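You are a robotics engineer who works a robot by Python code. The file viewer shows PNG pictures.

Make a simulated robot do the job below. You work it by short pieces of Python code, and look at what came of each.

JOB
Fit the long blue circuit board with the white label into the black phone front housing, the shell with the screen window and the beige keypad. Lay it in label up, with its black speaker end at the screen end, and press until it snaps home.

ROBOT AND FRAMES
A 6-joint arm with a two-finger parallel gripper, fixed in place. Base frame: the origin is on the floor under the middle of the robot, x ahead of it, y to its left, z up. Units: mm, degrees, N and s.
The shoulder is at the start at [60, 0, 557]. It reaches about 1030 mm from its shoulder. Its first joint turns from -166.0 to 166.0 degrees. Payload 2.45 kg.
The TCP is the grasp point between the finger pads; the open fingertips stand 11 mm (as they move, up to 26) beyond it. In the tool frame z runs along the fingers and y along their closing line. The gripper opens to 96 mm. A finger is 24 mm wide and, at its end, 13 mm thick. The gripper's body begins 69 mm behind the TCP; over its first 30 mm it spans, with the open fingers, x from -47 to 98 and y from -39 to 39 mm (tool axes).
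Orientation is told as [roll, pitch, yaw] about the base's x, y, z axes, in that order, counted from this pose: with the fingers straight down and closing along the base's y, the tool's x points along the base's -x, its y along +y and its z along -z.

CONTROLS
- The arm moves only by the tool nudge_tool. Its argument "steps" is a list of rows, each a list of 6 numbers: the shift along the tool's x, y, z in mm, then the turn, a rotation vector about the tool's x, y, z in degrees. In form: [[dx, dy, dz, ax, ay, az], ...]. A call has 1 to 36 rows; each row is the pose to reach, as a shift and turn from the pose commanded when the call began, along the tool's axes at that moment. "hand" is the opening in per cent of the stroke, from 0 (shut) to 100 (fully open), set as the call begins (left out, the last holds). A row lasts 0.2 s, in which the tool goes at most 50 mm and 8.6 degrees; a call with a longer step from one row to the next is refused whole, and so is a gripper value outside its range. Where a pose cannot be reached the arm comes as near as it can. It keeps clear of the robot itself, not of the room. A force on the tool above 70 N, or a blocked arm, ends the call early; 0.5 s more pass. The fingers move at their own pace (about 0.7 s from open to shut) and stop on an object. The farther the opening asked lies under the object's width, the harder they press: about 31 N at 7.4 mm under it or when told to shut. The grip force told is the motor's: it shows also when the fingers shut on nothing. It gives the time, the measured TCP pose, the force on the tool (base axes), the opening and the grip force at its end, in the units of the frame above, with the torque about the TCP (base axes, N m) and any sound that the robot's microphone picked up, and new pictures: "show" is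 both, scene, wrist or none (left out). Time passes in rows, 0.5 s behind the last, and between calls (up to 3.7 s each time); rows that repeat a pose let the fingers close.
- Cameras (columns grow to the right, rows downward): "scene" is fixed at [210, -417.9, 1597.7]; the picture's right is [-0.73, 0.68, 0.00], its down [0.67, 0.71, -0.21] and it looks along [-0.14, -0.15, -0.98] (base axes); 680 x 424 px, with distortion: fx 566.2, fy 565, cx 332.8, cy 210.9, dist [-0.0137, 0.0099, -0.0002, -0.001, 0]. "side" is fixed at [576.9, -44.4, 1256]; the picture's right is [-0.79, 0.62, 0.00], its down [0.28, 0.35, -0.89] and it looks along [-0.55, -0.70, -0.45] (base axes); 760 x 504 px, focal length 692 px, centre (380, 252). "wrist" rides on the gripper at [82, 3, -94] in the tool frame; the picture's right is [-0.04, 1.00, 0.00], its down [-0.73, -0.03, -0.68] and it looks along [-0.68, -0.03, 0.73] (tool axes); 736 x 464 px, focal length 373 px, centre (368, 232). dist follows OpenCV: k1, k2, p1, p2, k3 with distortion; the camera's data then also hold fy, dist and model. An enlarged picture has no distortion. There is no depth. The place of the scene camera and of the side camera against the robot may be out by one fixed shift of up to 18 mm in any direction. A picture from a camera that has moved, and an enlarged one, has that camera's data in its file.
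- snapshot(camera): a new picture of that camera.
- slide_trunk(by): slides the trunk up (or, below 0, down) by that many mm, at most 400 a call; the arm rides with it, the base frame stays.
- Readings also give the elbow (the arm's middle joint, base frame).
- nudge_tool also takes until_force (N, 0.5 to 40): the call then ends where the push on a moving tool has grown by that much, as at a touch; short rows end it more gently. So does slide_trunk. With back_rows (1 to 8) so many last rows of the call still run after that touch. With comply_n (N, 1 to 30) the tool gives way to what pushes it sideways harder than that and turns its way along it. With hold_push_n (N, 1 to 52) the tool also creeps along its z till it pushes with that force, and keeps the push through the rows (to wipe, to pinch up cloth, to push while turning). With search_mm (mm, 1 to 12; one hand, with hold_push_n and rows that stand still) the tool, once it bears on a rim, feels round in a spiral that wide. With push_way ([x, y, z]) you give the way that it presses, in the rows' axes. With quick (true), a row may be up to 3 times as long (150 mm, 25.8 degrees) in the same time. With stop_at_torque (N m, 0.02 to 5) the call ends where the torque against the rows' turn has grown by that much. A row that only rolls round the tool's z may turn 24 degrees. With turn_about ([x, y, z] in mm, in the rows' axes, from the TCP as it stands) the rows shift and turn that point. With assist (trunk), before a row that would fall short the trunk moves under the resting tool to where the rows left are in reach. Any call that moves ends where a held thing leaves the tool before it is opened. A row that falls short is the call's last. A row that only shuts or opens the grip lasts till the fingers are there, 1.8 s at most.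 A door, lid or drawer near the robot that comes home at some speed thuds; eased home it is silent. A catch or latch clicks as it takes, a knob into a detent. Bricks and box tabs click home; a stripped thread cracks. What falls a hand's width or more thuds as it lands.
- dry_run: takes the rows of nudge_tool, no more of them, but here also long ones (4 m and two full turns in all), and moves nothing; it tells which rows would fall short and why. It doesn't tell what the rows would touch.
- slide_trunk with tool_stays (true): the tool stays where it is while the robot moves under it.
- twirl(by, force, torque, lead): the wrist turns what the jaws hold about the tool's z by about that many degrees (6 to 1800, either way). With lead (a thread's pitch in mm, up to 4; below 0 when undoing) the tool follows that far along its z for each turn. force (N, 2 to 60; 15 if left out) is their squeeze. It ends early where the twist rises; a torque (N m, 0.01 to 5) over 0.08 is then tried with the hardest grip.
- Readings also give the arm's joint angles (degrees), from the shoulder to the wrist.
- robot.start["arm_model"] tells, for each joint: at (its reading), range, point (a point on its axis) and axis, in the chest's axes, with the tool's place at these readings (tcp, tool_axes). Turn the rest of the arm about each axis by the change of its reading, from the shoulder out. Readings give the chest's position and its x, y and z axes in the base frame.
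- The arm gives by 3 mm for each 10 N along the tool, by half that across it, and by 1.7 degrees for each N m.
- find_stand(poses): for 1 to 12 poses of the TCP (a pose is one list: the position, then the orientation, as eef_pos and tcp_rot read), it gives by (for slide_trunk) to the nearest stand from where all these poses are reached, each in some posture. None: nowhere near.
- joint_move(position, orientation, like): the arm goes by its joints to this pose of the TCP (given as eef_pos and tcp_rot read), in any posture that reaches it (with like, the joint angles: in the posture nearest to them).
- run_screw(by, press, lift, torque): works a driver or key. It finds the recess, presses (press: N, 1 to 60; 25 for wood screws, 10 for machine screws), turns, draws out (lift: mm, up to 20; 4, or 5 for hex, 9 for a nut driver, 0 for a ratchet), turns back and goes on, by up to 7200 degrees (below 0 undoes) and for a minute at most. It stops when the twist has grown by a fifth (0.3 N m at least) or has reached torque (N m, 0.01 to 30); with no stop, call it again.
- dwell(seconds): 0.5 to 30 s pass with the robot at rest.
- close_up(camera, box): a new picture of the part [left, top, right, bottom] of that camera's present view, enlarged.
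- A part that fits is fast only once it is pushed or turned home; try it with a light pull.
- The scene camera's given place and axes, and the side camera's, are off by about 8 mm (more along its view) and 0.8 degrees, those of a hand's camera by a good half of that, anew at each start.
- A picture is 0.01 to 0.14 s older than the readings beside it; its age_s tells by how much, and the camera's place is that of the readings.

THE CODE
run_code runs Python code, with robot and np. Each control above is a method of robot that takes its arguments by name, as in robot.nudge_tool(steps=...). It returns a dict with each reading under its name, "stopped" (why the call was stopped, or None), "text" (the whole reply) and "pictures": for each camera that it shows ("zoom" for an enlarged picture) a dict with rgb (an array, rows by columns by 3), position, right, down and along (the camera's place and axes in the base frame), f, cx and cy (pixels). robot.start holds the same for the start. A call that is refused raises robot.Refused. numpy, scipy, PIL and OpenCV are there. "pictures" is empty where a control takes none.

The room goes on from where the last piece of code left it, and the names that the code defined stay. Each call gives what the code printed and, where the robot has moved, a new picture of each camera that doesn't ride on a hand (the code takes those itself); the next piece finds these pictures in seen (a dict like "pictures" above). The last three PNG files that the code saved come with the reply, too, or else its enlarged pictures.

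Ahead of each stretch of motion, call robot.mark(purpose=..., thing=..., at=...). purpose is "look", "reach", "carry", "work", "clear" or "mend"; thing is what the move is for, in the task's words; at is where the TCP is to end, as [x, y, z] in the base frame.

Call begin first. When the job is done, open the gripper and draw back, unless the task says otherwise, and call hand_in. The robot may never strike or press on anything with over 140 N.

Request:
begin()

```text
The code runs in /workdir/runs/start0.
time_s: 0.0
eef_pos: [326.6, -378.0, 927.4]
tcp_rot: [0.0, -0.1, 0.1]
ft_force: [0.5, -0.1, -0.2]
ft_torque: [-0.01, 0.0, -0.01]
grip_width: 96.1
grasp_force: 0.0
joint angles: [54.8, 12.5, 0.0, 53.1, 0.0, 114.4, -54.7]
elbow: [135.1, -105.0, 955.0]
trunk travel left (down, up): [-92.0, 58.0]
chest position: [0.5, -0.7, 556.5]
chest axes: [[1.0, -0.0004, 0.0], [0.0004, 1.0, 0.0001], [0.0, -0.0001, 1.0]]
at 0 s; pictures: scene, side
```

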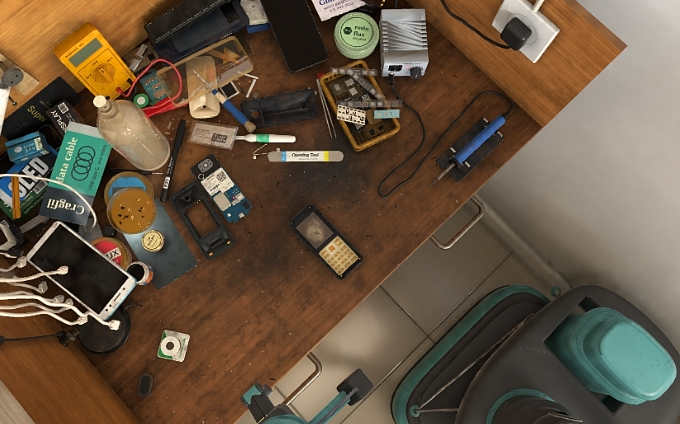

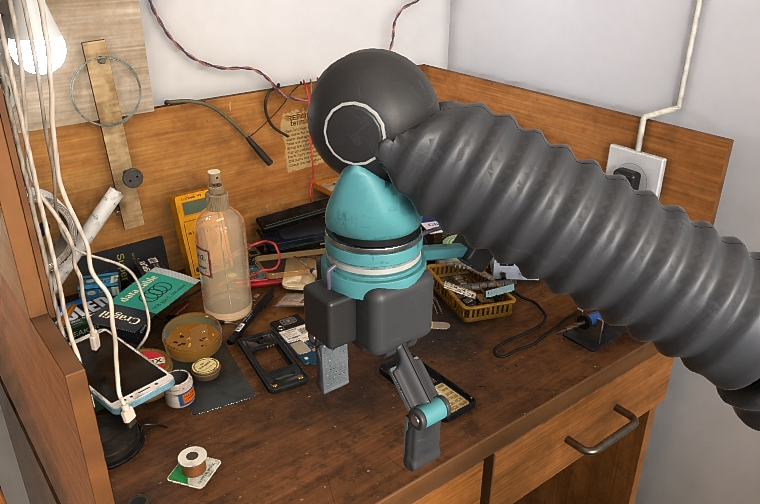

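```python
from PIL import Image
import json
print(robot.start.keys())
print(robot.start["arm_model"])
for k,v in robot.start['pictures'].items():
    print(k,{a:b for a,b in v.items() if a!='rgb'})
a=robot.close_up(camera='scene',box=[160,140,280,270])
b=robot.close_up(camera='scene',box=[275,190,375,290])
c=robot.close_up(camera='side',box=[220,300,350,400])
for n,r in zip('abc',[a,b,c]):
    z=r['pictures']['zoom']; print({a:b for a,b in z.items() if a!='rgb'}, z['rgb'].shape)
    Image.fromarray(z['rgb']).save(n+'.png')
```

```text
dict_keys(['stopped', 'text', 'time_s', 'eef_pos', 'tcp_rot', 'ft_force', 'ft_torque', 'grip_width', 'grasp_force', 'joint angles', 'elbow', 'trunk travel left (down, up)', 'chest position', 'chest axes', 'pictures', 'arm_model'])
{'at': [54.76, 12.49, 0.0, 53.14, 0.0, 114.36, -54.75], 'range': [[-164.0, 164.0], [-84.0, 118.0], [0.0, 0.0], [2.0, 147.0], [-164.0, 164.0], [-115.0, 115.0], [-172.0, 172.0]], 'point': [[60.0, 0.0, -174.9], [60.0, 0.0, 0.1], [75.6, -22.0, 121.9], [134.5, -105.4, 397.6], [189.5, -183.3, 484.8], [326.7, -377.6, 592.5], [326.7, -377.6, 522.5]], 'axis': [[0.0, -0.0001, -1.0], [0.8168, 0.5769, 0.0], [0.0, 0.0, 0.0], [0.8168, 0.5769, 0.0], [0.5256, -0.744, 0.4126], [0.8168, 0.5769, -0.0001], [0.0, -0.0001, -1.0]], 'slides': [False, False, False, False, False, False, False], 'tcp': [326.7, -377.6, 370.9], 'tool_axes': [[-1.0, 0.0003, 0.0], [0.0003, 1.0, -0.0001], [0.0, -0.0001, -1.0]]}
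scene {'position': array([ 210. , -417.9, 1597.7]), 'right': array([-0.7293,  0.6842,  0.    ]), 'down': array([ 0.6694,  0.7135, -0.207 ]), 'along': array([-0.1416, -0.1509, -0.9783]), 'f': 566.2, 'cx': 332.8, 'cy': 210.9, 'fy': 565.0, 'dist': array([-0.0137,  0.0099, -0.0002, -0.001 ,  0.    ]), 'model': 'radial', 'age_s': 0.07}
wrist {'position': array([ 244.6, -375.1, 1019.7]), 'right': array([ 3.920e-02,  9.993e-01, -9.000e-04]), 'down': array([ 0.7343, -0.0281,  0.6783]), 'along': array([ 0.6778, -0.0273, -0.7348]), 'f': 373.2, 'cx': 368.0, 'cy': 232.0, 'age_s': 0.043}
side {'position': array([ 576.9,  -44.4, 1256. ]), 'right': array([-0.7885,  0.6151,  0.    ]), 'down': array([ 0.2761,  0.354 , -0.8936]), 'along': array([-0.5496, -0.7045, -0.4489]), 'f': 692.4, 'cx': 380.0, 'cy': 252.0, 'age_s': 0.06}
{'position': array([ 210. , -417.9, 1597.7]), 'right': array([-0.7293,  0.6842,  0.    ]), 'down': array([ 0.6694,  0.7135, -0.207 ]), 'along': array([-0.1416, -0.1509, -0.9783]), 'f': 1839.5, 'cx': 706.4, 'cy': 230.8, 'age_s': 0.07} (423, 680, 3)
{'position': array([ 210. , -417.9, 1597.7]), 'right': array([-0.7293,  0.6842,  0.    ]), 'down': array([ 0.6694,  0.7135, -0.207 ]), 'along': array([-0.1416, -0.1509, -0.9783]), 'f': 2390.4, 'cx': 372.9, 'cy': 88.3, 'age_s': 0.07} (423, 680, 3)
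{'position': array([ 576.9,  -44.4, 1256. ]), 'right': array([-0.7885,  0.6151,  0.    ]), 'down': array([ 0.2761,  0.354 , -0.8936]), 'along': array([-0.5496, -0.7045, -0.4489]), 'f': 3489.5, 'cx': 858.8, 'cy': -241.9, 'age_s': 0.06} (504, 760, 3)
at 0 s; pictures: a.png, b.png, c.png
```

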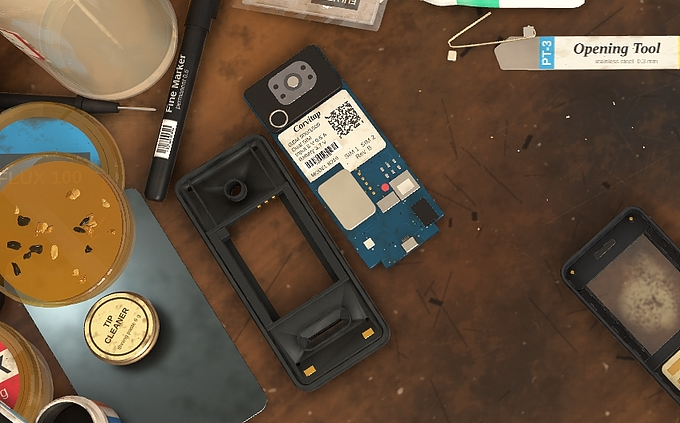

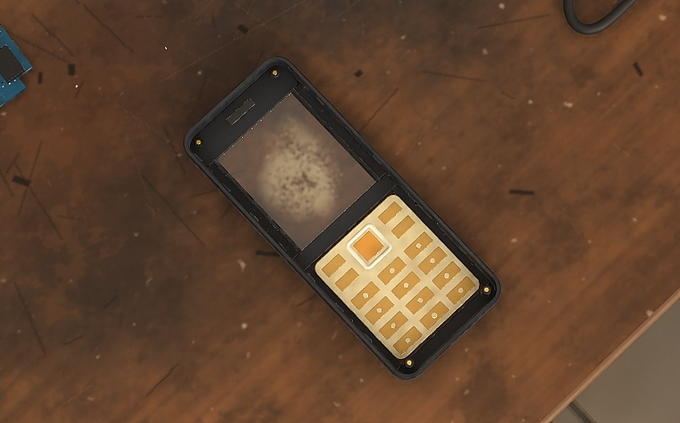

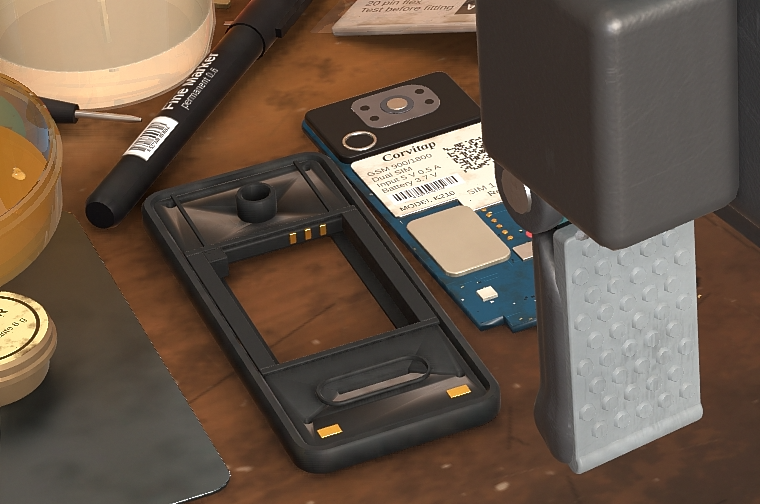

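```python
def zoom(cam,box,name=None):
    z=robot.close_up(camera=cam,box=box)['pictures']['zoom']
    if name: Image.fromarray(z['rgb']).save(name)
    return z
za=a['pictures']['zoom']; zb=b['pictures']['zoom']; zc=c['pictures']['zoom']
z1=zoom('scene',[180,150,265,230],'a.png')
z2=zoom('side',[370,340,490,430],'b.png')
w=robot.snapshot(camera='wrist')['pictures']['wrist']
Image.fromarray(w['rgb']).save('c.png')
for z in (z1,z2): print({a:b for a,b in z.items() if a!='rgb'})
```

```text
{'position': array([ 210. , -417.9, 1597.7]), 'right': array([-0.7293,  0.6842,  0.    ]), 'down': array([ 0.6694,  0.7135, -0.207 ]), 'along': array([-0.1416, -0.1509, -0.9783]), 'f': 2986.8, 'cx': 921.8, 'cy': 322.0, 'age_s': 0.07}
{'position': array([ 576.9,  -44.4, 1256. ]), 'right': array([-0.7885,  0.6151,  0.    ]), 'down': array([ 0.2761,  0.354 , -0.8936]), 'along': array([-0.5496, -0.7045, -0.4489]), 'f': 3877.2, 'cx': 100.0, 'cy': -492.8, 'age_s': 0.06}
at 0 s; pictures: a.png, b.png, c.png
```

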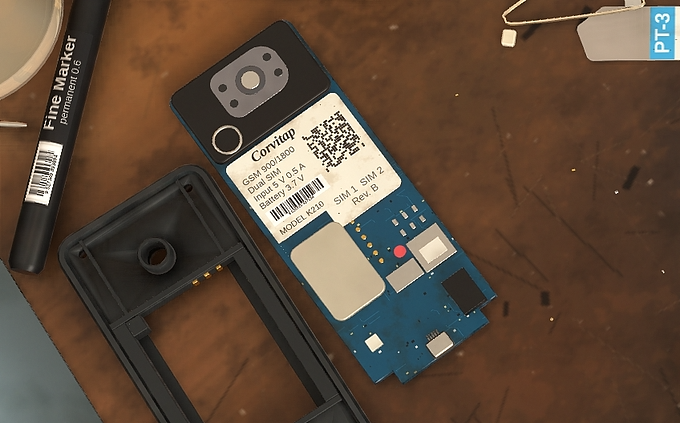

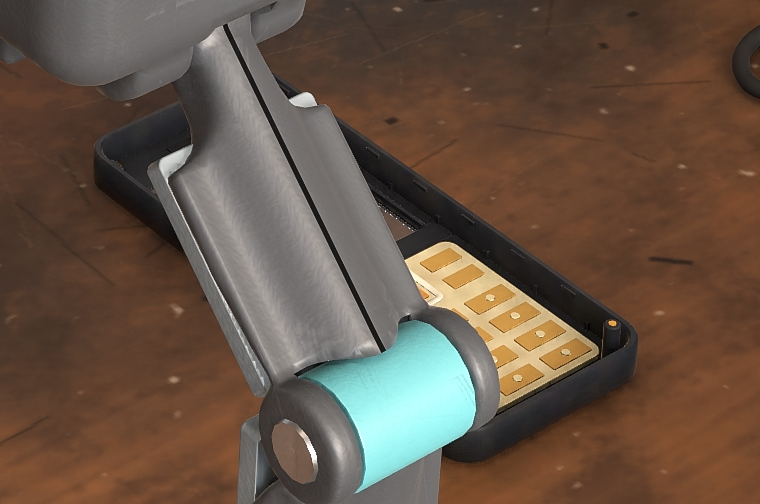

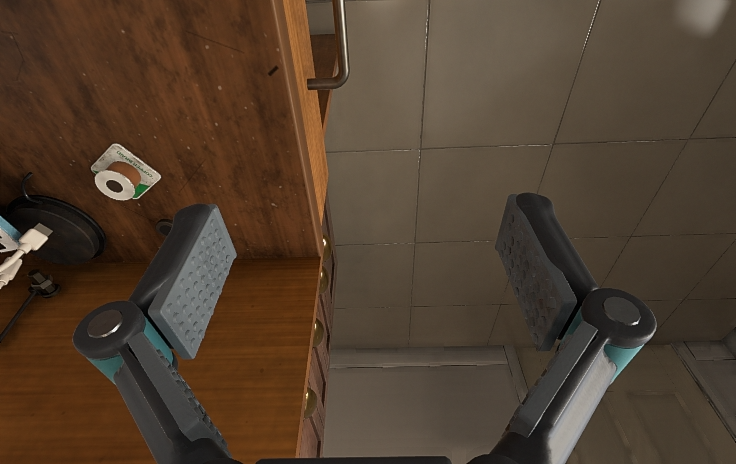

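```python
def ray(c,u,v):
    d=np.array(c['along'])+np.array(c['right'])*(u-c['cx'])/c['f']+np.array(c['down'])*(v-c['cy'])/c.get('fy',c['f'])
    return np.array(c['position'],float),d/np.linalg.norm(d)
def onz(c,u,v,z):
    p,d=ray(c,u,v); return p+d*(z-p[2])/d[2]
def tri(*obs):
    A=np.zeros((3,3));B=np.zeros(3);R=[]
    for c,u,v in obs:
        p,d=ray(c,u,v);M=np.eye(3)-np.outer(d,d);A+=M;B+=M@p;R.append((M,p))
    x=np.linalg.solve(A,B);return x,[np.linalg.norm(M@(x-p)) for M,p in R]
def proj(c,P):
    d=np.array(P,float)-np.array(c['position']);z=d@c['along']
    return np.array([c['cx']+c['f']*(d@c['right'])/z,c['cy']+c.get('fy',c['f'])*(d@c['down'])/z])
np.set_printoptions(precision=2,suppress=True)
print('spk',tri((z1,250,80),(zc,398,103)))
print('ring',tri((z1,227,139),(zc,359,140)))
print('led',tri((z1,373,342),(zc,487,292)))
print('boss',tri((z1,155,256),(zc,256,192)))
print('corner',tri((z1,376,383),(zc,480,326)))
print('gold',tri((za,309,371),(zc,330,431)),tri((za,368,333),(zc,459,390)))
print('hboss',tri((zb,486,290),(z2,612,323)))
print('key',tri((zb,457,290),(z2,567,352)))
print('table mark',tri((zb,521,192),(z2,670,261)))
print('table mark',tri((zb,637,69),(z2,670,261)))
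z3=zoom('side',[260,305,340,365],'a.png')
z4=zoom('scene',[285,200,367,282],'b.png')
```

```text
spk (array([ 185.7 , -737.79,  757.12]), [np.float64(4.4491078115958205), np.float64(4.449107811596023)])
ring (array([ 202.47, -729.16,  756.49]), [np.float64(4.745656510572719), np.float64(4.745656510572925)])
led (array([ 210.79, -654.96,  753.64]), [np.float64(4.432783195874953), np.float64(4.432783195874958)])
boss (array([ 240.41, -714.26,  763.63]), [np.float64(4.947582781455221), np.float64(4.947582781455186)])
corner (array([ 218.32, -645.9 ,  751.95]), [np.float64(4.729408256916887), np.float64(4.7294082569168605)])
gold (array([ 270.47, -627.67,  756.07]), [np.float64(4.662163103733725), np.float64(4.66216310373361)]) (array([ 238.94, -622.4 ,  756.31]), [np.float64(4.605465493909582), np.float64(4.605465493909656)])
hboss (array([ 111.58, -469.05,  760.8 ]), [np.float64(3.002202356691721), np.float64(3.0022023566917624)])
key (array([ 117.55, -476.11,  751.98]), [np.float64(2.302834505898001), np.float64(2.302834505897957)])
table mark (array([  76.38, -486.62,  748.83]), [np.float64(2.8588820450268266), np.float64(2.8588820450267196)])
table mark (array([  21.32, -507.68,  710.93]), [np.float64(24.004995090602996), np.float64(24.00499509060304)])
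at 0 s; pictures: a.png, b.png
```

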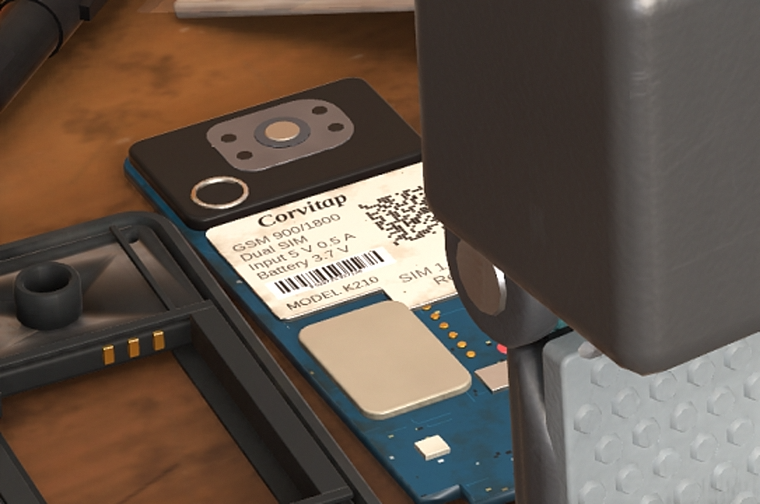

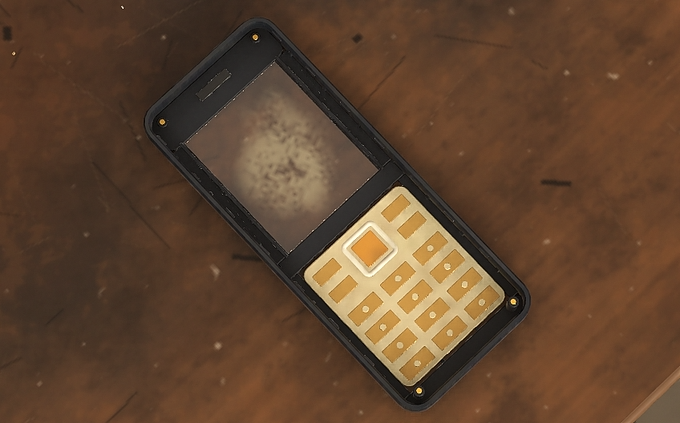

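```python
import cv2
def ortho(c,ctr,z,ang,W,H,s=8,grid=10,name=None):
    # image right = e1, image up = e2 ; ang = direction of e1 in base (deg)
    t=np.radians(ang);e1=np.array([np.cos(t),np.sin(t),0]);e2=np.array([-np.sin(t),np.cos(t),0])
    U,V=np.meshgrid((np.arange(int(W*s))-W*s/2)/s,-(np.arange(int(H*s))-H*s/2)/s)
    P=np.array([ctr[0],ctr[1],z])+U[...,None]*e1+V[...,None]*e2
    d=P-np.array(c['position']);zz=d@c['along']
    mx=(c['cx']+c['f']*(d@c['right'])/zz).astype(np.float32);my=(c['cy']+c.get('fy',c['f'])*(d@c['down'])/zz).astype(np.float32)
    im=cv2.remap(c['rgb'],mx,my,cv2.INTER_CUBIC)
    if grid:
        ov=im.copy()
        for k in range(-20,21):
            x=int(W*s/2+k*grid*s);y=int(H*s/2-k*grid*s)
            cv2.line(ov,(x,0),(x,im.shape[0]),(0,255,0),1);cv2.line(ov,(0,y),(im.shape[1],y),(0,255,0),1)
        im=cv2.addWeighted(ov,.3,im,.7,0)
        for k in range(-20,21):
            x=int(W*s/2+k*grid*s);y=int(H*s/2-k*grid*s)
            cv2.putText(im,str(k*grid),(x+2,12),0,.4,(255,255,0),1);cv2.putText(im,str(k*grid),(2,y-2),0,.4,(255,255,0),1)
    if name: Image.fromarray(im).save(name)
    return im
for n,p in dict(tl=(166,97),tr=(287,17),br=(496,296),bl=(376,383),tabl=(403,383),tabr=(488,321)).items(): print(n,onz(z1,*p,753))
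for n,p in dict(a=(162,122),b=(255,37),c=(513,301),d=(419,391)).items(): print(n,onz(z4,*p,760))
ortho(z1,[195,-694],753,171,110,130,s=7,name='a.png');
ortho(z4,[130,-520],760,181,80,130,s=7,name='b.png');
```

```text
tl [ 203.44 -749.38  753.  ]
tr [ 161.5 -743.7  753. ]
br [ 172.41 -638.18  753.  ]
bl [ 214.59 -642.59  753.  ]
tabl [ 208.92 -637.28  753.  ]
tabr [ 179.   -634.22  753.  ]
a [ 147.62 -575.34  760.  ]
b [ 110.55 -575.44  760.  ]
c [ 109.12 -467.14  760.  ]
d [ 146.7  -466.86  760.  ]
at 0 s; pictures: a.png, b.png
```

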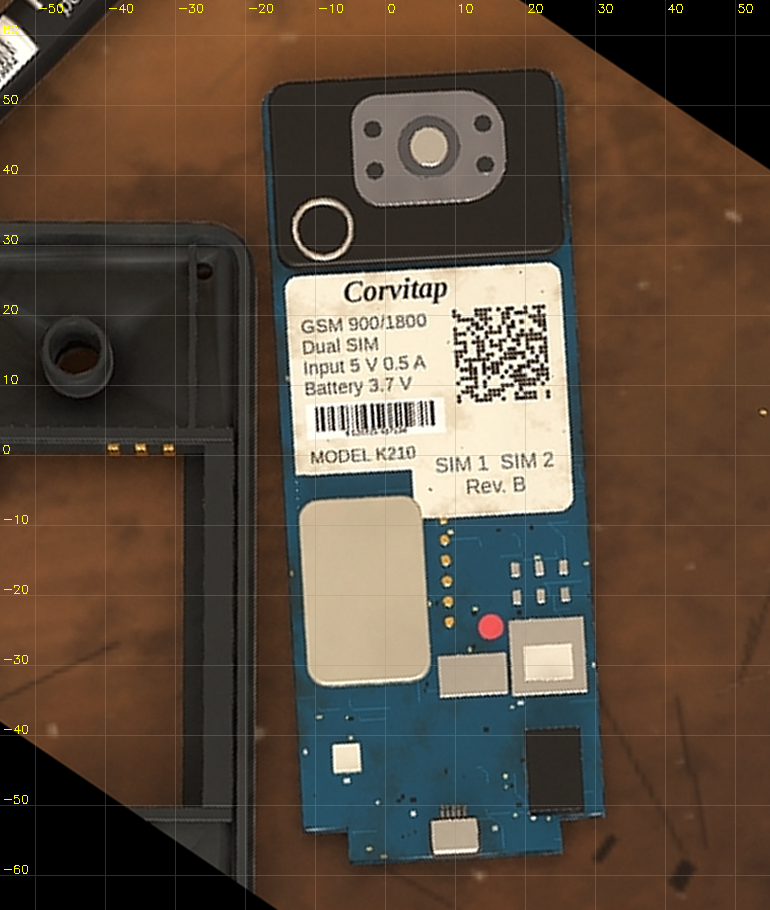

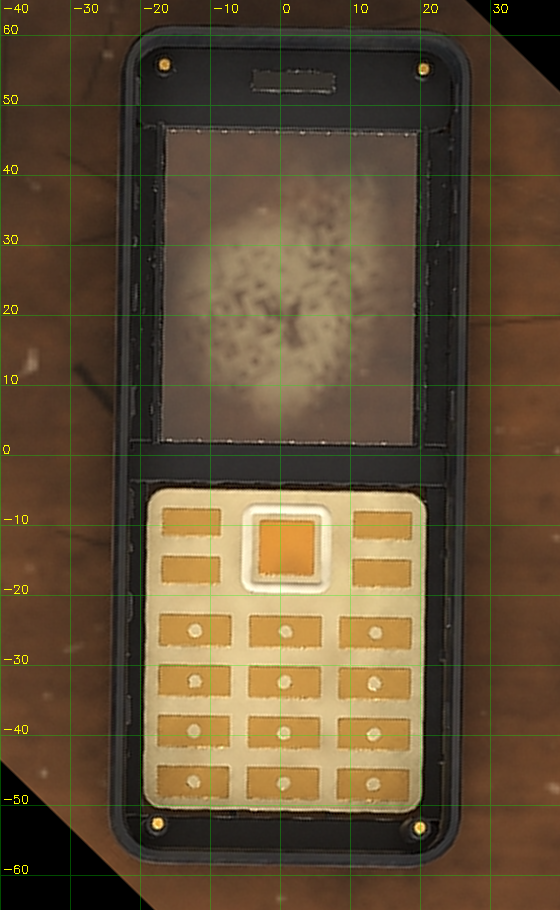

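```python
from scipy.spatial.transform import Rotation as Rot, Slerp
R0=np.diag([-1.,1,-1])
def rpy2R(r): return Rot.from_euler('xyz',r,degrees=True).as_matrix()@R0
def R2rpy(R): return Rot.from_matrix(R@R0.T).as_euler('xyz',degrees=True)
def RY(yaw,lean): return rpy2R([0,-lean,yaw])
print(RY(-96,15))
for lean in (0,6,8,10,11,12,13,14,16,18,20):
    R=RY(-96,lean); tip=np.array([183,-742,751+12*np.sin(np.radians(lean))]); p=tip-23*R[:,2]
    r=robot.find_stand(poses=[list(p)+list(R2rpy(R))]); print(lean,p,r['text'][:200])
sc=robot.start['pictures']['scene']; sd=robot.start['pictures']['side']
print('bottle top',tri((sc,99,101),(sd,213,173)))
print('marker',onz(za,156,197,755),onz(za,203,5,755))
print('bag',onz(za,375,30,750),onz(za,240,8,750))
print('clip',onz(za,452,56,750),onz(za,495,55,750))
```

```text
[[ 0.1   0.99 -0.03]
 [ 0.96 -0.1  -0.26]
 [-0.26  0.   -0.97]]
0 [ 183. -742.  774.] by: None
6 [ 183.25 -739.61  775.13] by: None
8 [ 183.33 -738.82  775.45] by: None
10 [ 183.42 -738.03  775.73] by: None
11 [ 183.46 -737.64  775.87] by: None
12 [ 183.5  -737.24  775.99] by: None
13 [ 183.54 -736.85  776.11] by: None
14 [ 183.58 -736.47  776.22] by: None
16 [ 183.66 -735.7   776.42] by: None
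18 [ 183.74 -734.93  776.58] by: None
20 [ 183.82 -734.18  776.72] by: None
bottle top (array([ 234.57, -813.98,  954.37]), [np.float64(5.3822826981953895), np.float64(5.382282698195327)])
marker [ 265.62 -736.76  755.  ] [ 188.61 -794.39  755.  ]
bag [ 136.13 -730.16  750.  ] [ 176.42 -783.22  750.  ]
clip [ 117.73 -694.97  750.  ] [ 102.32 -681.2   750.  ]
at 0 s; pictures: scene, side
```

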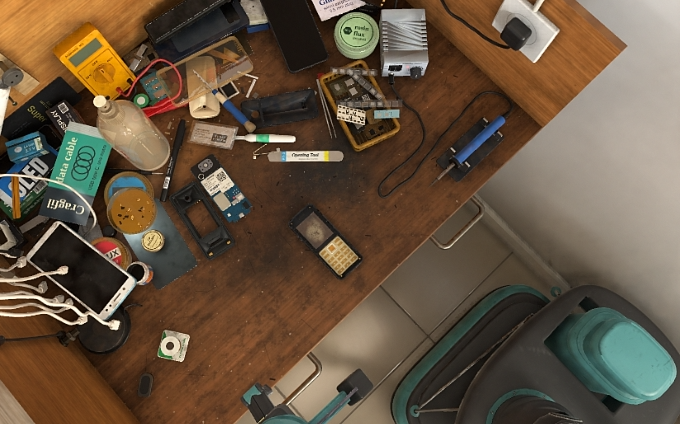

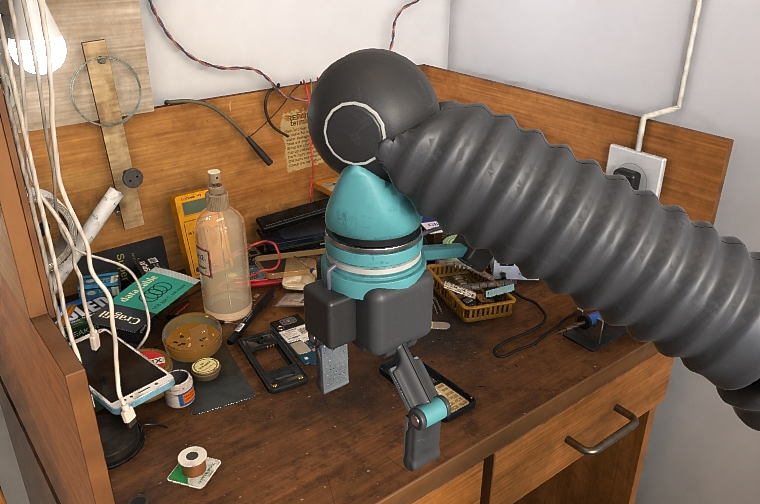

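```python
cmdP=np.array([326.7,-377.6,927.4]); cmdR=rpy2R([0,0,0])
def row(p,R,P0=None,R0_=None):
    P0=cmdP if P0 is None else P0; R0_=cmdR if R0_ is None else R0_
    return [float(x) for x in np.r_[R0_.T@(np.array(p)-P0),Rot.from_matrix(R0_.T@R).as_rotvec(degrees=True)]]
for lean in (0,10,14,18,22,26,30,35):
    R=RY(-96,lean); tip=np.array([183,-742,751+12*np.sin(np.radians(lean))]); p=tip-23*R[:,2]
    r=robot.find_stand(poses=[[float(x) for x in list(p)+list(R2rpy(R))]]); print(lean,p,r['text'][:200])
    print('   ',robot.dry_run(steps=[row(p+[0,30,60],R),row(p,R)])['text'])
```

```text
0 [ 183. -742.  774.] by: None
    would fall short: row 1, 2 (row 1: joint 5 at its end (1 is at the shoulder); short by 209.0 mm and 53.0 degrees; no clear posture reaches the last pose from here; with assist the robot looks for a place from which the rows are in reach)
10 [ 183.42 -738.03  775.73] by: None
    would fall short: row 1, 2 (row 1: joint 5 at its end (1 is at the shoulder); short by 92.0 mm and 24.0 degrees; no clear posture reaches the last pose from here; it does with the tool turned by [-23.0, -19.0, 4.0] degrees about the base axes; with assist the robot looks for a place from which the rows are in reach)
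14 [ 183.58 -736.47  776.22] by: None
    would fall short: row 1, 2 (row 1: the arm is stretched; short by 61.0 mm and 16.0 degrees; the last pose is in reach with the trunk moved by 50.0 mm; with assist the robot looks for a place from which the rows are in reach)
18 [ 183.74 -734.93  776.58] by: None
    would fall short: row 1, 2 (row 1: the arm is stretched; short by 24.0 mm and 6.0 degrees; another posture of the arm reaches the last pose; with assist the robot looks for a place from which the rows are in reach)
22 [ 183.9  -733.43  776.82] by: None
    every row is in reach
26 [ 184.05 -731.97  776.93] by: None
    every row is in reach
30 [ 184.2  -730.56  776.92] by: 0.0
    every row is in reach
35 [ 184.38 -728.88  776.72] by: 0.0
    every row is in reach
at 0 s; pictures: scene, side
```

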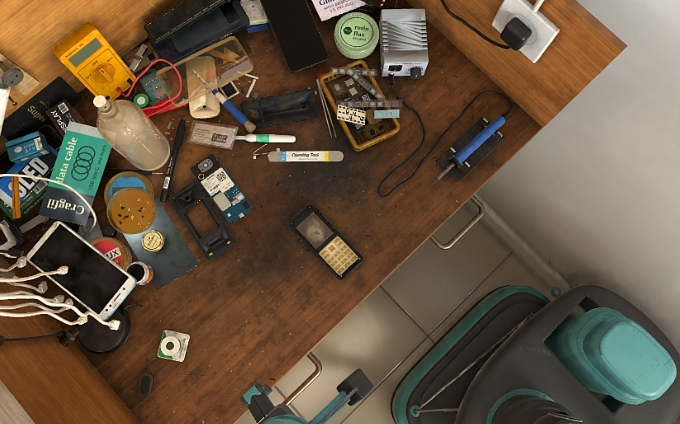

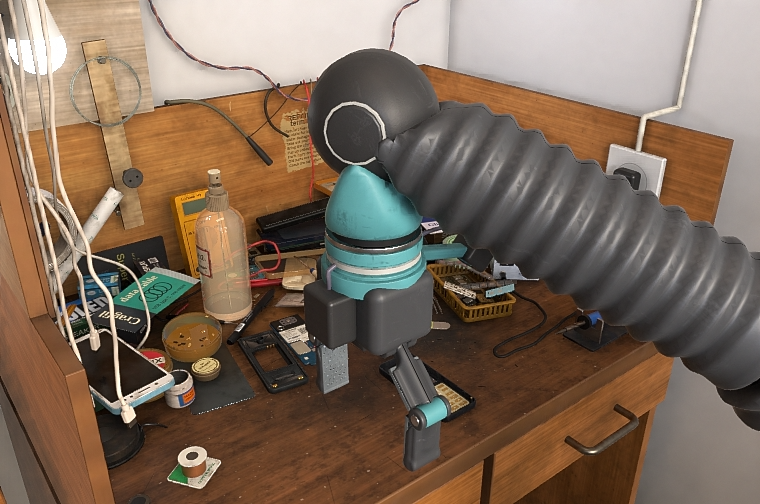

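```python
from scipy.optimize import least_squares
AM=robot.start['arm_model']
def fk(q,chestz=556.5):
    T=np.eye(4);pts=[]
    for i in range(7):
        ax=np.array(AM['axis'][i]);p=np.array(AM['point'][i]);pts.append(T[:3,:3]@p+T[:3,3])
        if np.linalg.norm(ax)<.5: continue
        R=Rot.from_rotvec(ax/np.linalg.norm(ax)*np.radians(q[i]-AM['at'][i])).as_matrix()
        M=np.eye(4);M[:3,:3]=R;M[:3,3]=p-R@p;T=T@M
    o=np.array([0.2,-0.5,chestz])
    return T[:3,:3]@np.array(AM['tcp'])+T[:3,3]+o,T[:3,:3]@np.array(AM['tool_axes']).T,np.array(pts)+o
def ik(p,R,chestz):
    idx=[0,1,3,4,5,6];lo=np.array(AM['range'])[idx,0];hi=np.array(AM['range'])[idx,1]
    def f(x):
        q=np.zeros(7);q[idx]=x;P,RR,_=fk(q,chestz);return np.r_[P-p,5*Rot.from_matrix(RR.T@R).as_rotvec(degrees=True)]
    s=least_squares(f,[80,35,45,0,85,10],bounds=(lo,hi));q=np.zeros(7);q[idx]=s.x
    return q,np.abs(s.fun).max(),fk(q,chestz)[2][3]
for lean in (12,14,15,16,18,20):
    R=RY(-96,lean); tip=np.array([183,-742,751+12*np.sin(np.radians(lean))]); p=tip-23*R[:,2]
    print(lean,ik(p,R,611.5),ik(p+[0,-12,0],R,611.5)[:2],ik(p-50*R[:,2],R,611.5)[:2])
print(ik(np.array([190,-470,850]),RY(-96,0),611.5))
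print(ik(np.array([128,-570,780]),RY(-90,0),611.5))
```

```text
12 (array([79.49, 50.17,  0.  , 23.65, -3.4 , 94.65, 15.89]), np.float64(2.2737367544323206e-13), array([ 123.15, -339.83,  847.3 ])) (array([ 79.66,  56.38,   0.  ,  11.45,  -3.41, 100.05,  15.37]), np.float64(3.2711974619668354)) (array([ 79.24,  52.57,   0.  ,  11.45,  -3.56, 103.35,  15.52]), np.float64(6.2172522217051664))
14 (array([79.29, 46.22,  0.  , 31.51, -3.99, 88.84, 16.31]), np.float64(2.2737367544323206e-13), array([ 121.14, -322.85,  870.52])) (array([79.47, 52.47,  0.  , 19.33, -3.96, 94.74, 15.73]), np.float64(1.7853130826093725e-13)) (array([ 79.  ,  52.41,   0.  ,  11.45,  -4.16, 102.48,  15.6 ]), np.float64(1.2300629432576216))
15 (array([79.19, 44.71,  0.  , 34.48, -4.3 , 86.42, 16.53]), np.float64(2.2737367544323206e-13), array([ 120.4 , -315.95,  879.06])) (array([79.38, 49.56,  0.  , 25.23, -4.24, 90.8 , 16.02]), np.float64(3.410605131648481e-13)) (array([78.88, 48.12,  0.  , 20.19, -4.4 , 97.31, 16.  ]), np.float64(9.137773913670855e-14))
16 (array([79.1 , 43.37,  0.  , 37.12, -4.62, 84.18, 16.75]), np.float64(1.3104982172555307e-13), array([ 119.74, -309.59,  886.52])) (array([79.28, 47.53,  0.  , 29.29, -4.55, 87.82, 16.27]), np.float64(1.8189894035458565e-12)) (array([78.75, 44.95,  0.  , 26.56, -4.69, 93.16, 16.35]), np.float64(1.3642420526593924e-12))
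18 (array([78.9 , 41.01,  0.  , 41.76, -5.29, 80.02, 17.23]), np.float64(2.6716406864579767e-11), array([ 118.59, -298.  ,  899.26])) (array([79.09, 44.43,  0.  , 35.48, -5.2 , 82.85, 16.77]), np.float64(1.8189894035458565e-12)) (array([78.5 , 40.9 ,  0.  , 34.57, -5.33, 87.32, 16.93]), np.float64(1.1368683772161603e-13))
20 (array([78.69, 38.95,  0.  , 45.81, -6.01, 76.15, 17.76]), np.float64(5.684341886080802e-14), array([ 117.57, -287.46,  909.98])) (array([78.89, 41.95,  0.  , 40.41, -5.89, 78.51, 17.31]), np.float64(2.4871319574104376e-13)) (array([78.25, 37.87,  0.  , 40.52, -6.03, 82.53, 17.53]), np.float64(1.1368683772161603e-12))
(array([74.54,  9.07,  0.  , 78.62,  0.  , 92.31, 21.46]), np.float64(1.7053025658242404e-13), array([  88.23, -101.78, 1016.1 ]))
(array([83.2 , 21.21,  0.  , 72.27,  0.  , 86.52,  6.79]), np.float64(1.6325503508105294e-13), array([  82.43, -187.04,  984.93]))
at 0 s; pictures: none, as the robot has not moved
```

```python
LOG=[]
def rd(r):
    print({k:r.get(k) for k in ('stopped','time_s','eef_pos','tcp_rot','ft_force','ft_torque','grip_width','grasp_force','trunk travel left (down, up)')})
def path(p,R,n,via=None,ease=True):
    sl=Slerp([0,1],Rot.from_matrix([cmdR,R]));rows=[];p=np.array(p,float)
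    for i in range(1,n+1):
        t=i/n
        if ease: t=.5*t+.5*(3*t*t-2*t**3)
        q=cmdP+(p-cmdP)*t if via is None else (1-t)**2*cmdP+2*t*(1-t)*np.array(via,float)+t*t*p
        rows.append(row(q,sl(t).as_matrix()))
    return rows
def go(p,R,n,via=None,ease=True,hold=0,**kw):
    global cmdP,cmdR
    rows=path(p,R,n,via,ease);rows+=[rows[-1]]*hold
    r=robot.nudge_tool(steps=rows,**kw)
    if r['stopped']: cmdP=np.array(r['eef_pos'],float);cmdR=rpy2R(r['tcp_rot']);print(r['text'])
    else: cmdP=np.array(p,float);cmdR=R
    LOG.append(r);rd(r);return r
robot.mark(purpose='reach',thing='blue circuit board',at=[184,-736,777])
r=robot.slide_trunk(by=55,tool_stays=True);rd(r)
cmdP=np.array(r['eef_pos'],float)
print(robot.dry_run(steps=path([230,-480,860],RY(-96,0),15))['text'])
r=go([230,-480,860],RY(-96,0),15,hand=60,show='wrist')
W1=r['pictures']['wrist'];Image.fromarray(W1['rgb']).save('a.png');print({a:b for a,b in W1.items() if a!='rgb'})
```

```text
{'stopped': None, 'time_s': 1.5, 'eef_pos': [326.7, -378.1, 927.1], 'tcp_rot': [0.0, -0.1, 0.1], 'ft_force': [0.0, 0.1, 0.9], 'ft_torque': [0.02, 0.03, 0.03], 'grip_width': 96.1, 'grasp_force': 0.1, 'trunk travel left (down, up)': [-147.0, 3.0]}
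every row is in reach
{'stopped': None, 'time_s': 4.9, 'eef_pos': [230.3, -481.9, 859.1], 'tcp_rot': [0.0, -0.1, -96.1], 'ft_force': [0.6, 0.6, 0.2], 'ft_torque': [-0.03, -0.03, 0.01], 'grip_width': 57.8, 'grasp_force': 0.1, 'trunk travel left (down, up)': [-147.0, 3.0]}
{'position': array([ 243.1, -400.8,  950.4]), 'right': array([ 0.99, -0.14, -0.  ]), 'down': array([-0.11, -0.73,  0.68]), 'along': array([-0.1 , -0.67, -0.73]), 'f': 373.2, 'cx': 368.0, 'cy': 232.0, 'age_s': 0.05}
at 5 s; pictures: scene, side, a.png
```

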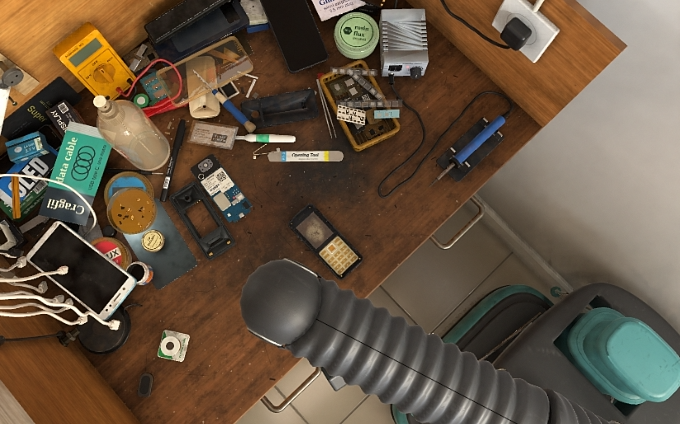

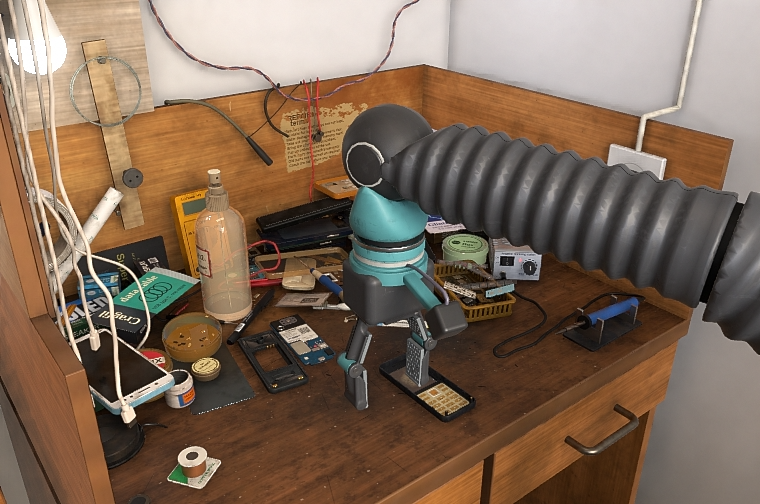

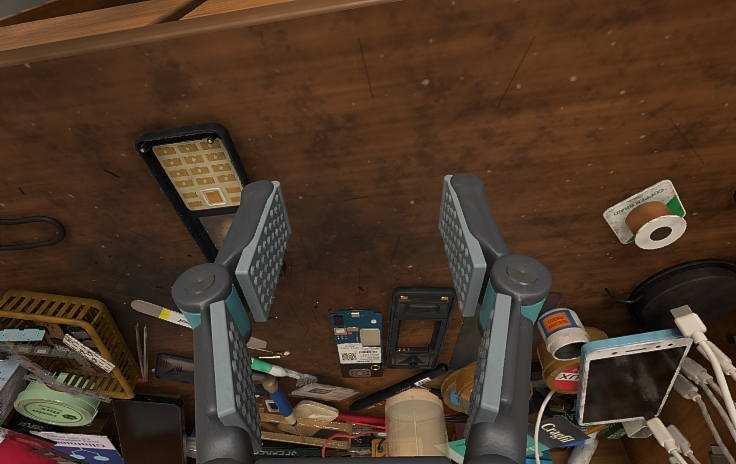

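```python
S1=LOG[-1]
W1h=zoom('wrist',[120,110,290,270],'a.png')
W1b=zoom('wrist',[310,290,430,385],'b.png')
sdh=zoom('side',[365,345,490,428],'c.png')
sdb=zoom('side',[240,305,365,388])
W1f=zoom('wrist',[220,150,510,335])
sdf=zoom('side',[320,310,470,415])
```

```text
at 5 s; pictures: a.png, b.png, c.png
```

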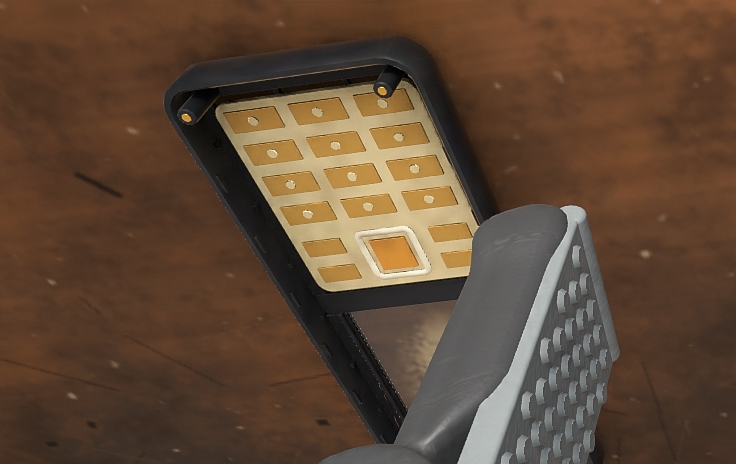

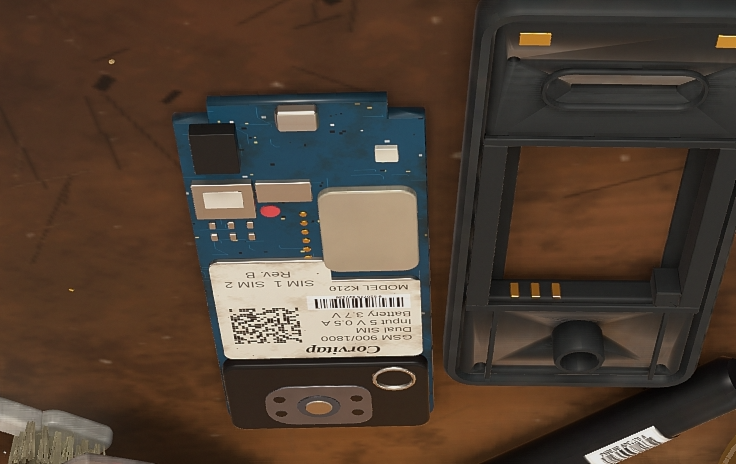

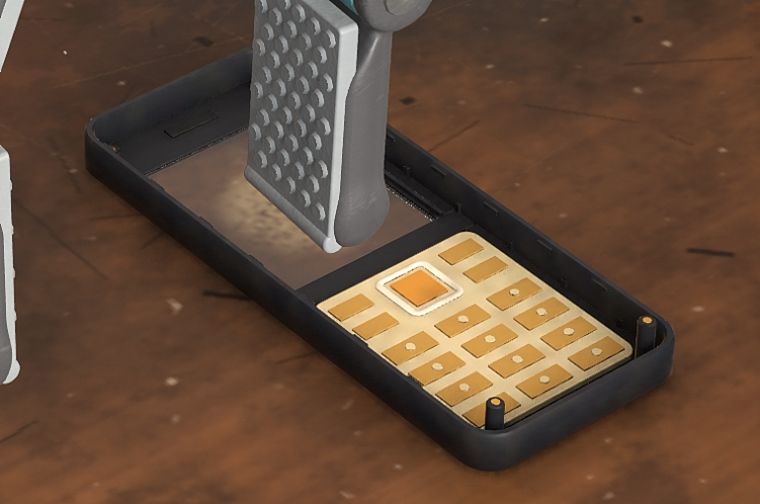

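```python
for n,z in zip('abc',(sdb,W1f,sdf)): Image.fromarray(z['rgb']).save(n+'.png')
```

```text
at 5 s; pictures: a.png, b.png, c.png
```

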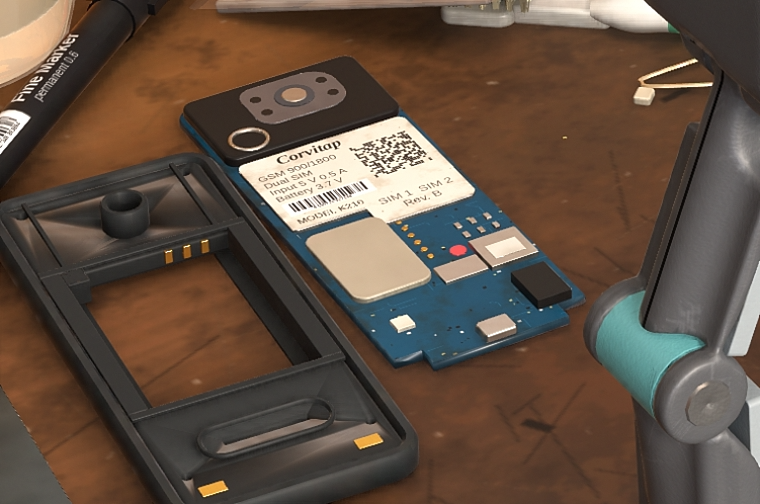

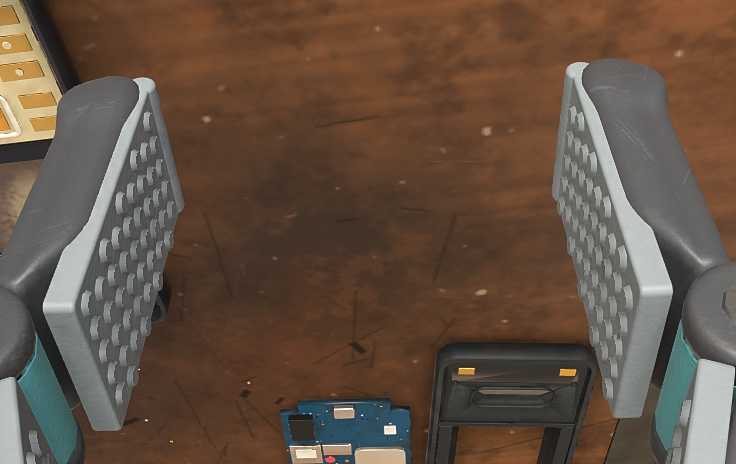

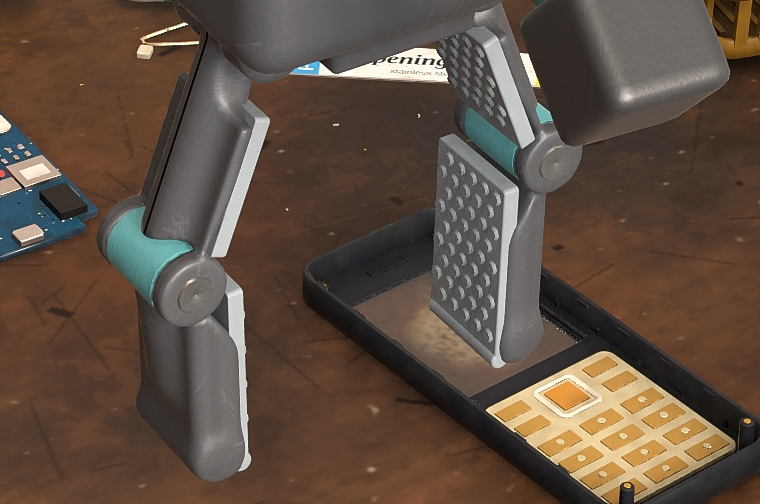

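```python
r=go([213,-570,840],RY(-96,5),6,show='wrist');S2=r
W2=r['pictures']['wrist'];Image.fromarray(W2['rgb']).save('a.png')
sdh2=zoom('side',[365,345,490,428],'b.png')
sdf2=zoom('side',[270,290,420,395],'c.png')
print(r['text'])
```

```text
{'stopped': None, 'time_s': 6.4, 'eef_pos': [213.8, -570.1, 841.2], 'tcp_rot': [-0.1, -5.2, -96.0], 'ft_force': [0.0, -0.6, -0.9], 'ft_torque': [0.0, 0.03, -0.01], 'grip_width': 57.8, 'grasp_force': 0.3, 'trunk travel left (down, up)': [-147.0, 3.0]}
time_s: 6.4
eef_pos: [213.8, -570.1, 841.2]
tcp_rot: [-0.1, -5.2, -96.0]
ft_force: [0.0, -0.6, -0.9]
ft_torque: [0.0, 0.03, -0.01]
grip_width: 57.8
grasp_force: 0.3
joint angles: [74.1, 22.3, 0.0, 61.5, -2.0, 91.5, 21.8]
elbow: [114.3, -186.7, 982.3]
joints allow a turn about the tool's z of: [150.0, -190.0]
trunk travel left (down, up): [-147.0, 3.0]
chest position: [-0.1, -0.9, 611.3]
chest axes: [[1.0, 0.0, 0.0], [0.0, 1.0, 0.0003], [0.0, -0.0003, 1.0]]
at 6 s; pictures: scene, side, a.png, b.png, c.png
```

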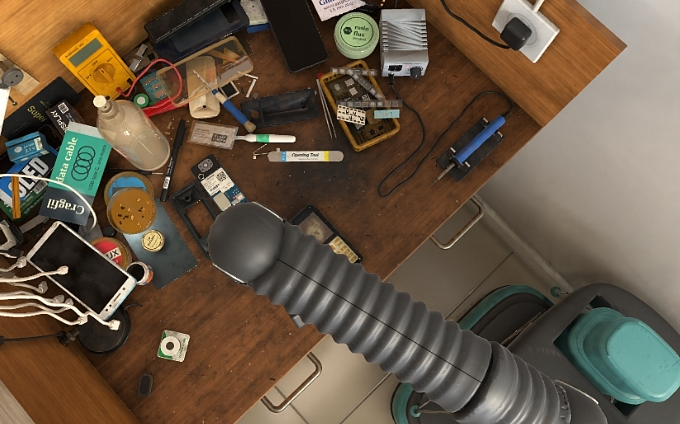

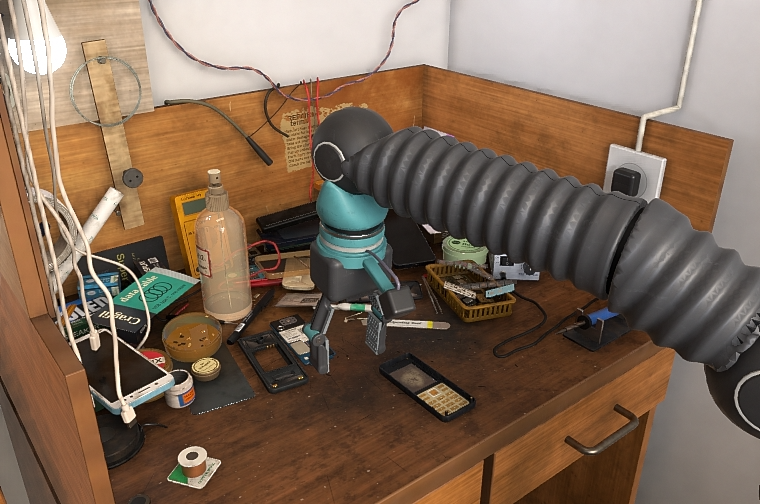

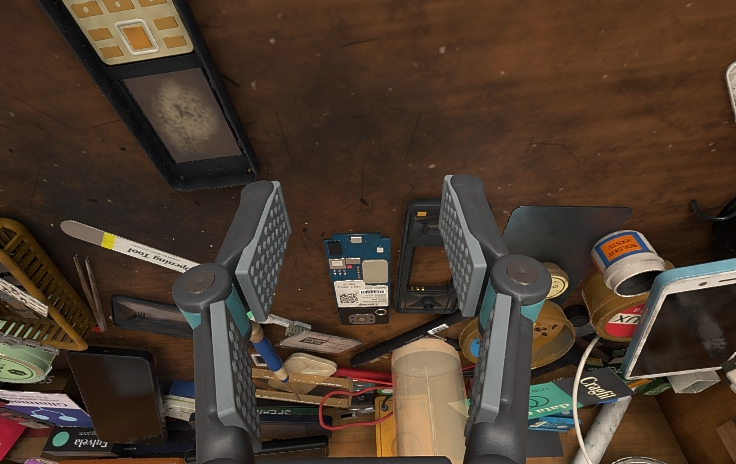

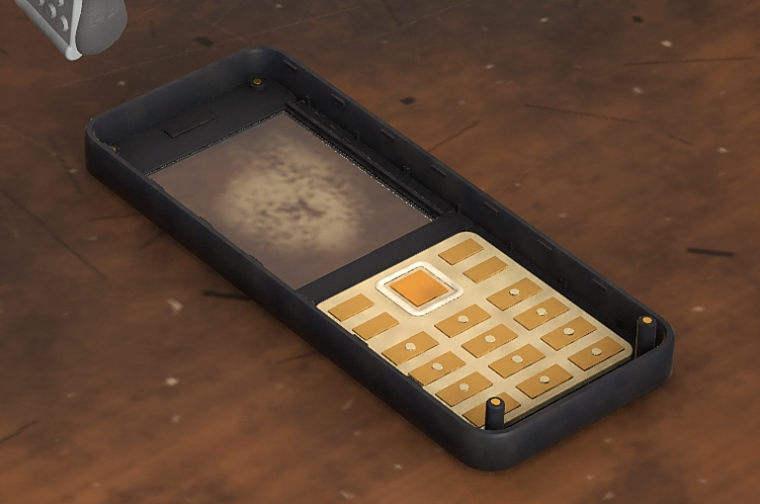

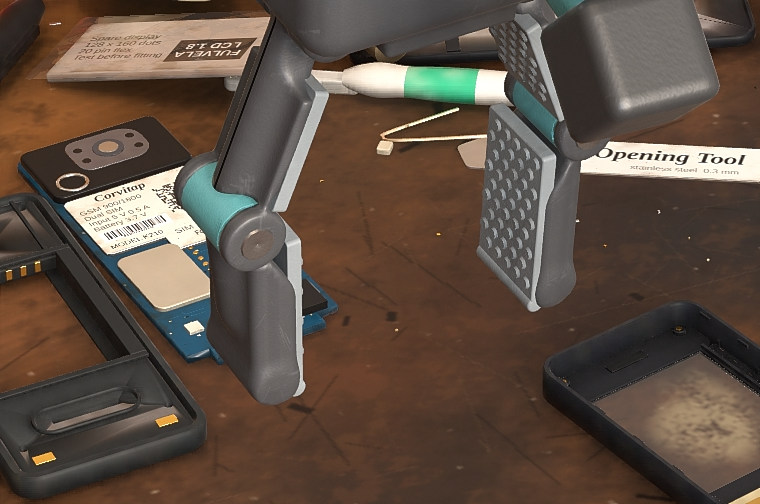

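```python
W2h=zoom('wrist',[40,0,300,200],'a.png')
W2b=zoom('wrist',[290,220,450,335],'b.png')
W2h2=zoom('wrist',[130,110,280,205])
def gam(z,g=.55): return (255*(z['rgb']/255.)**g).astype(np.uint8)
Image.fromarray(gam(W2h2)).save('c.png')
W2t=zoom('wrist',[250,60,520,260])
```

```text
at 6 s; pictures: a.png, b.png, c.png
```

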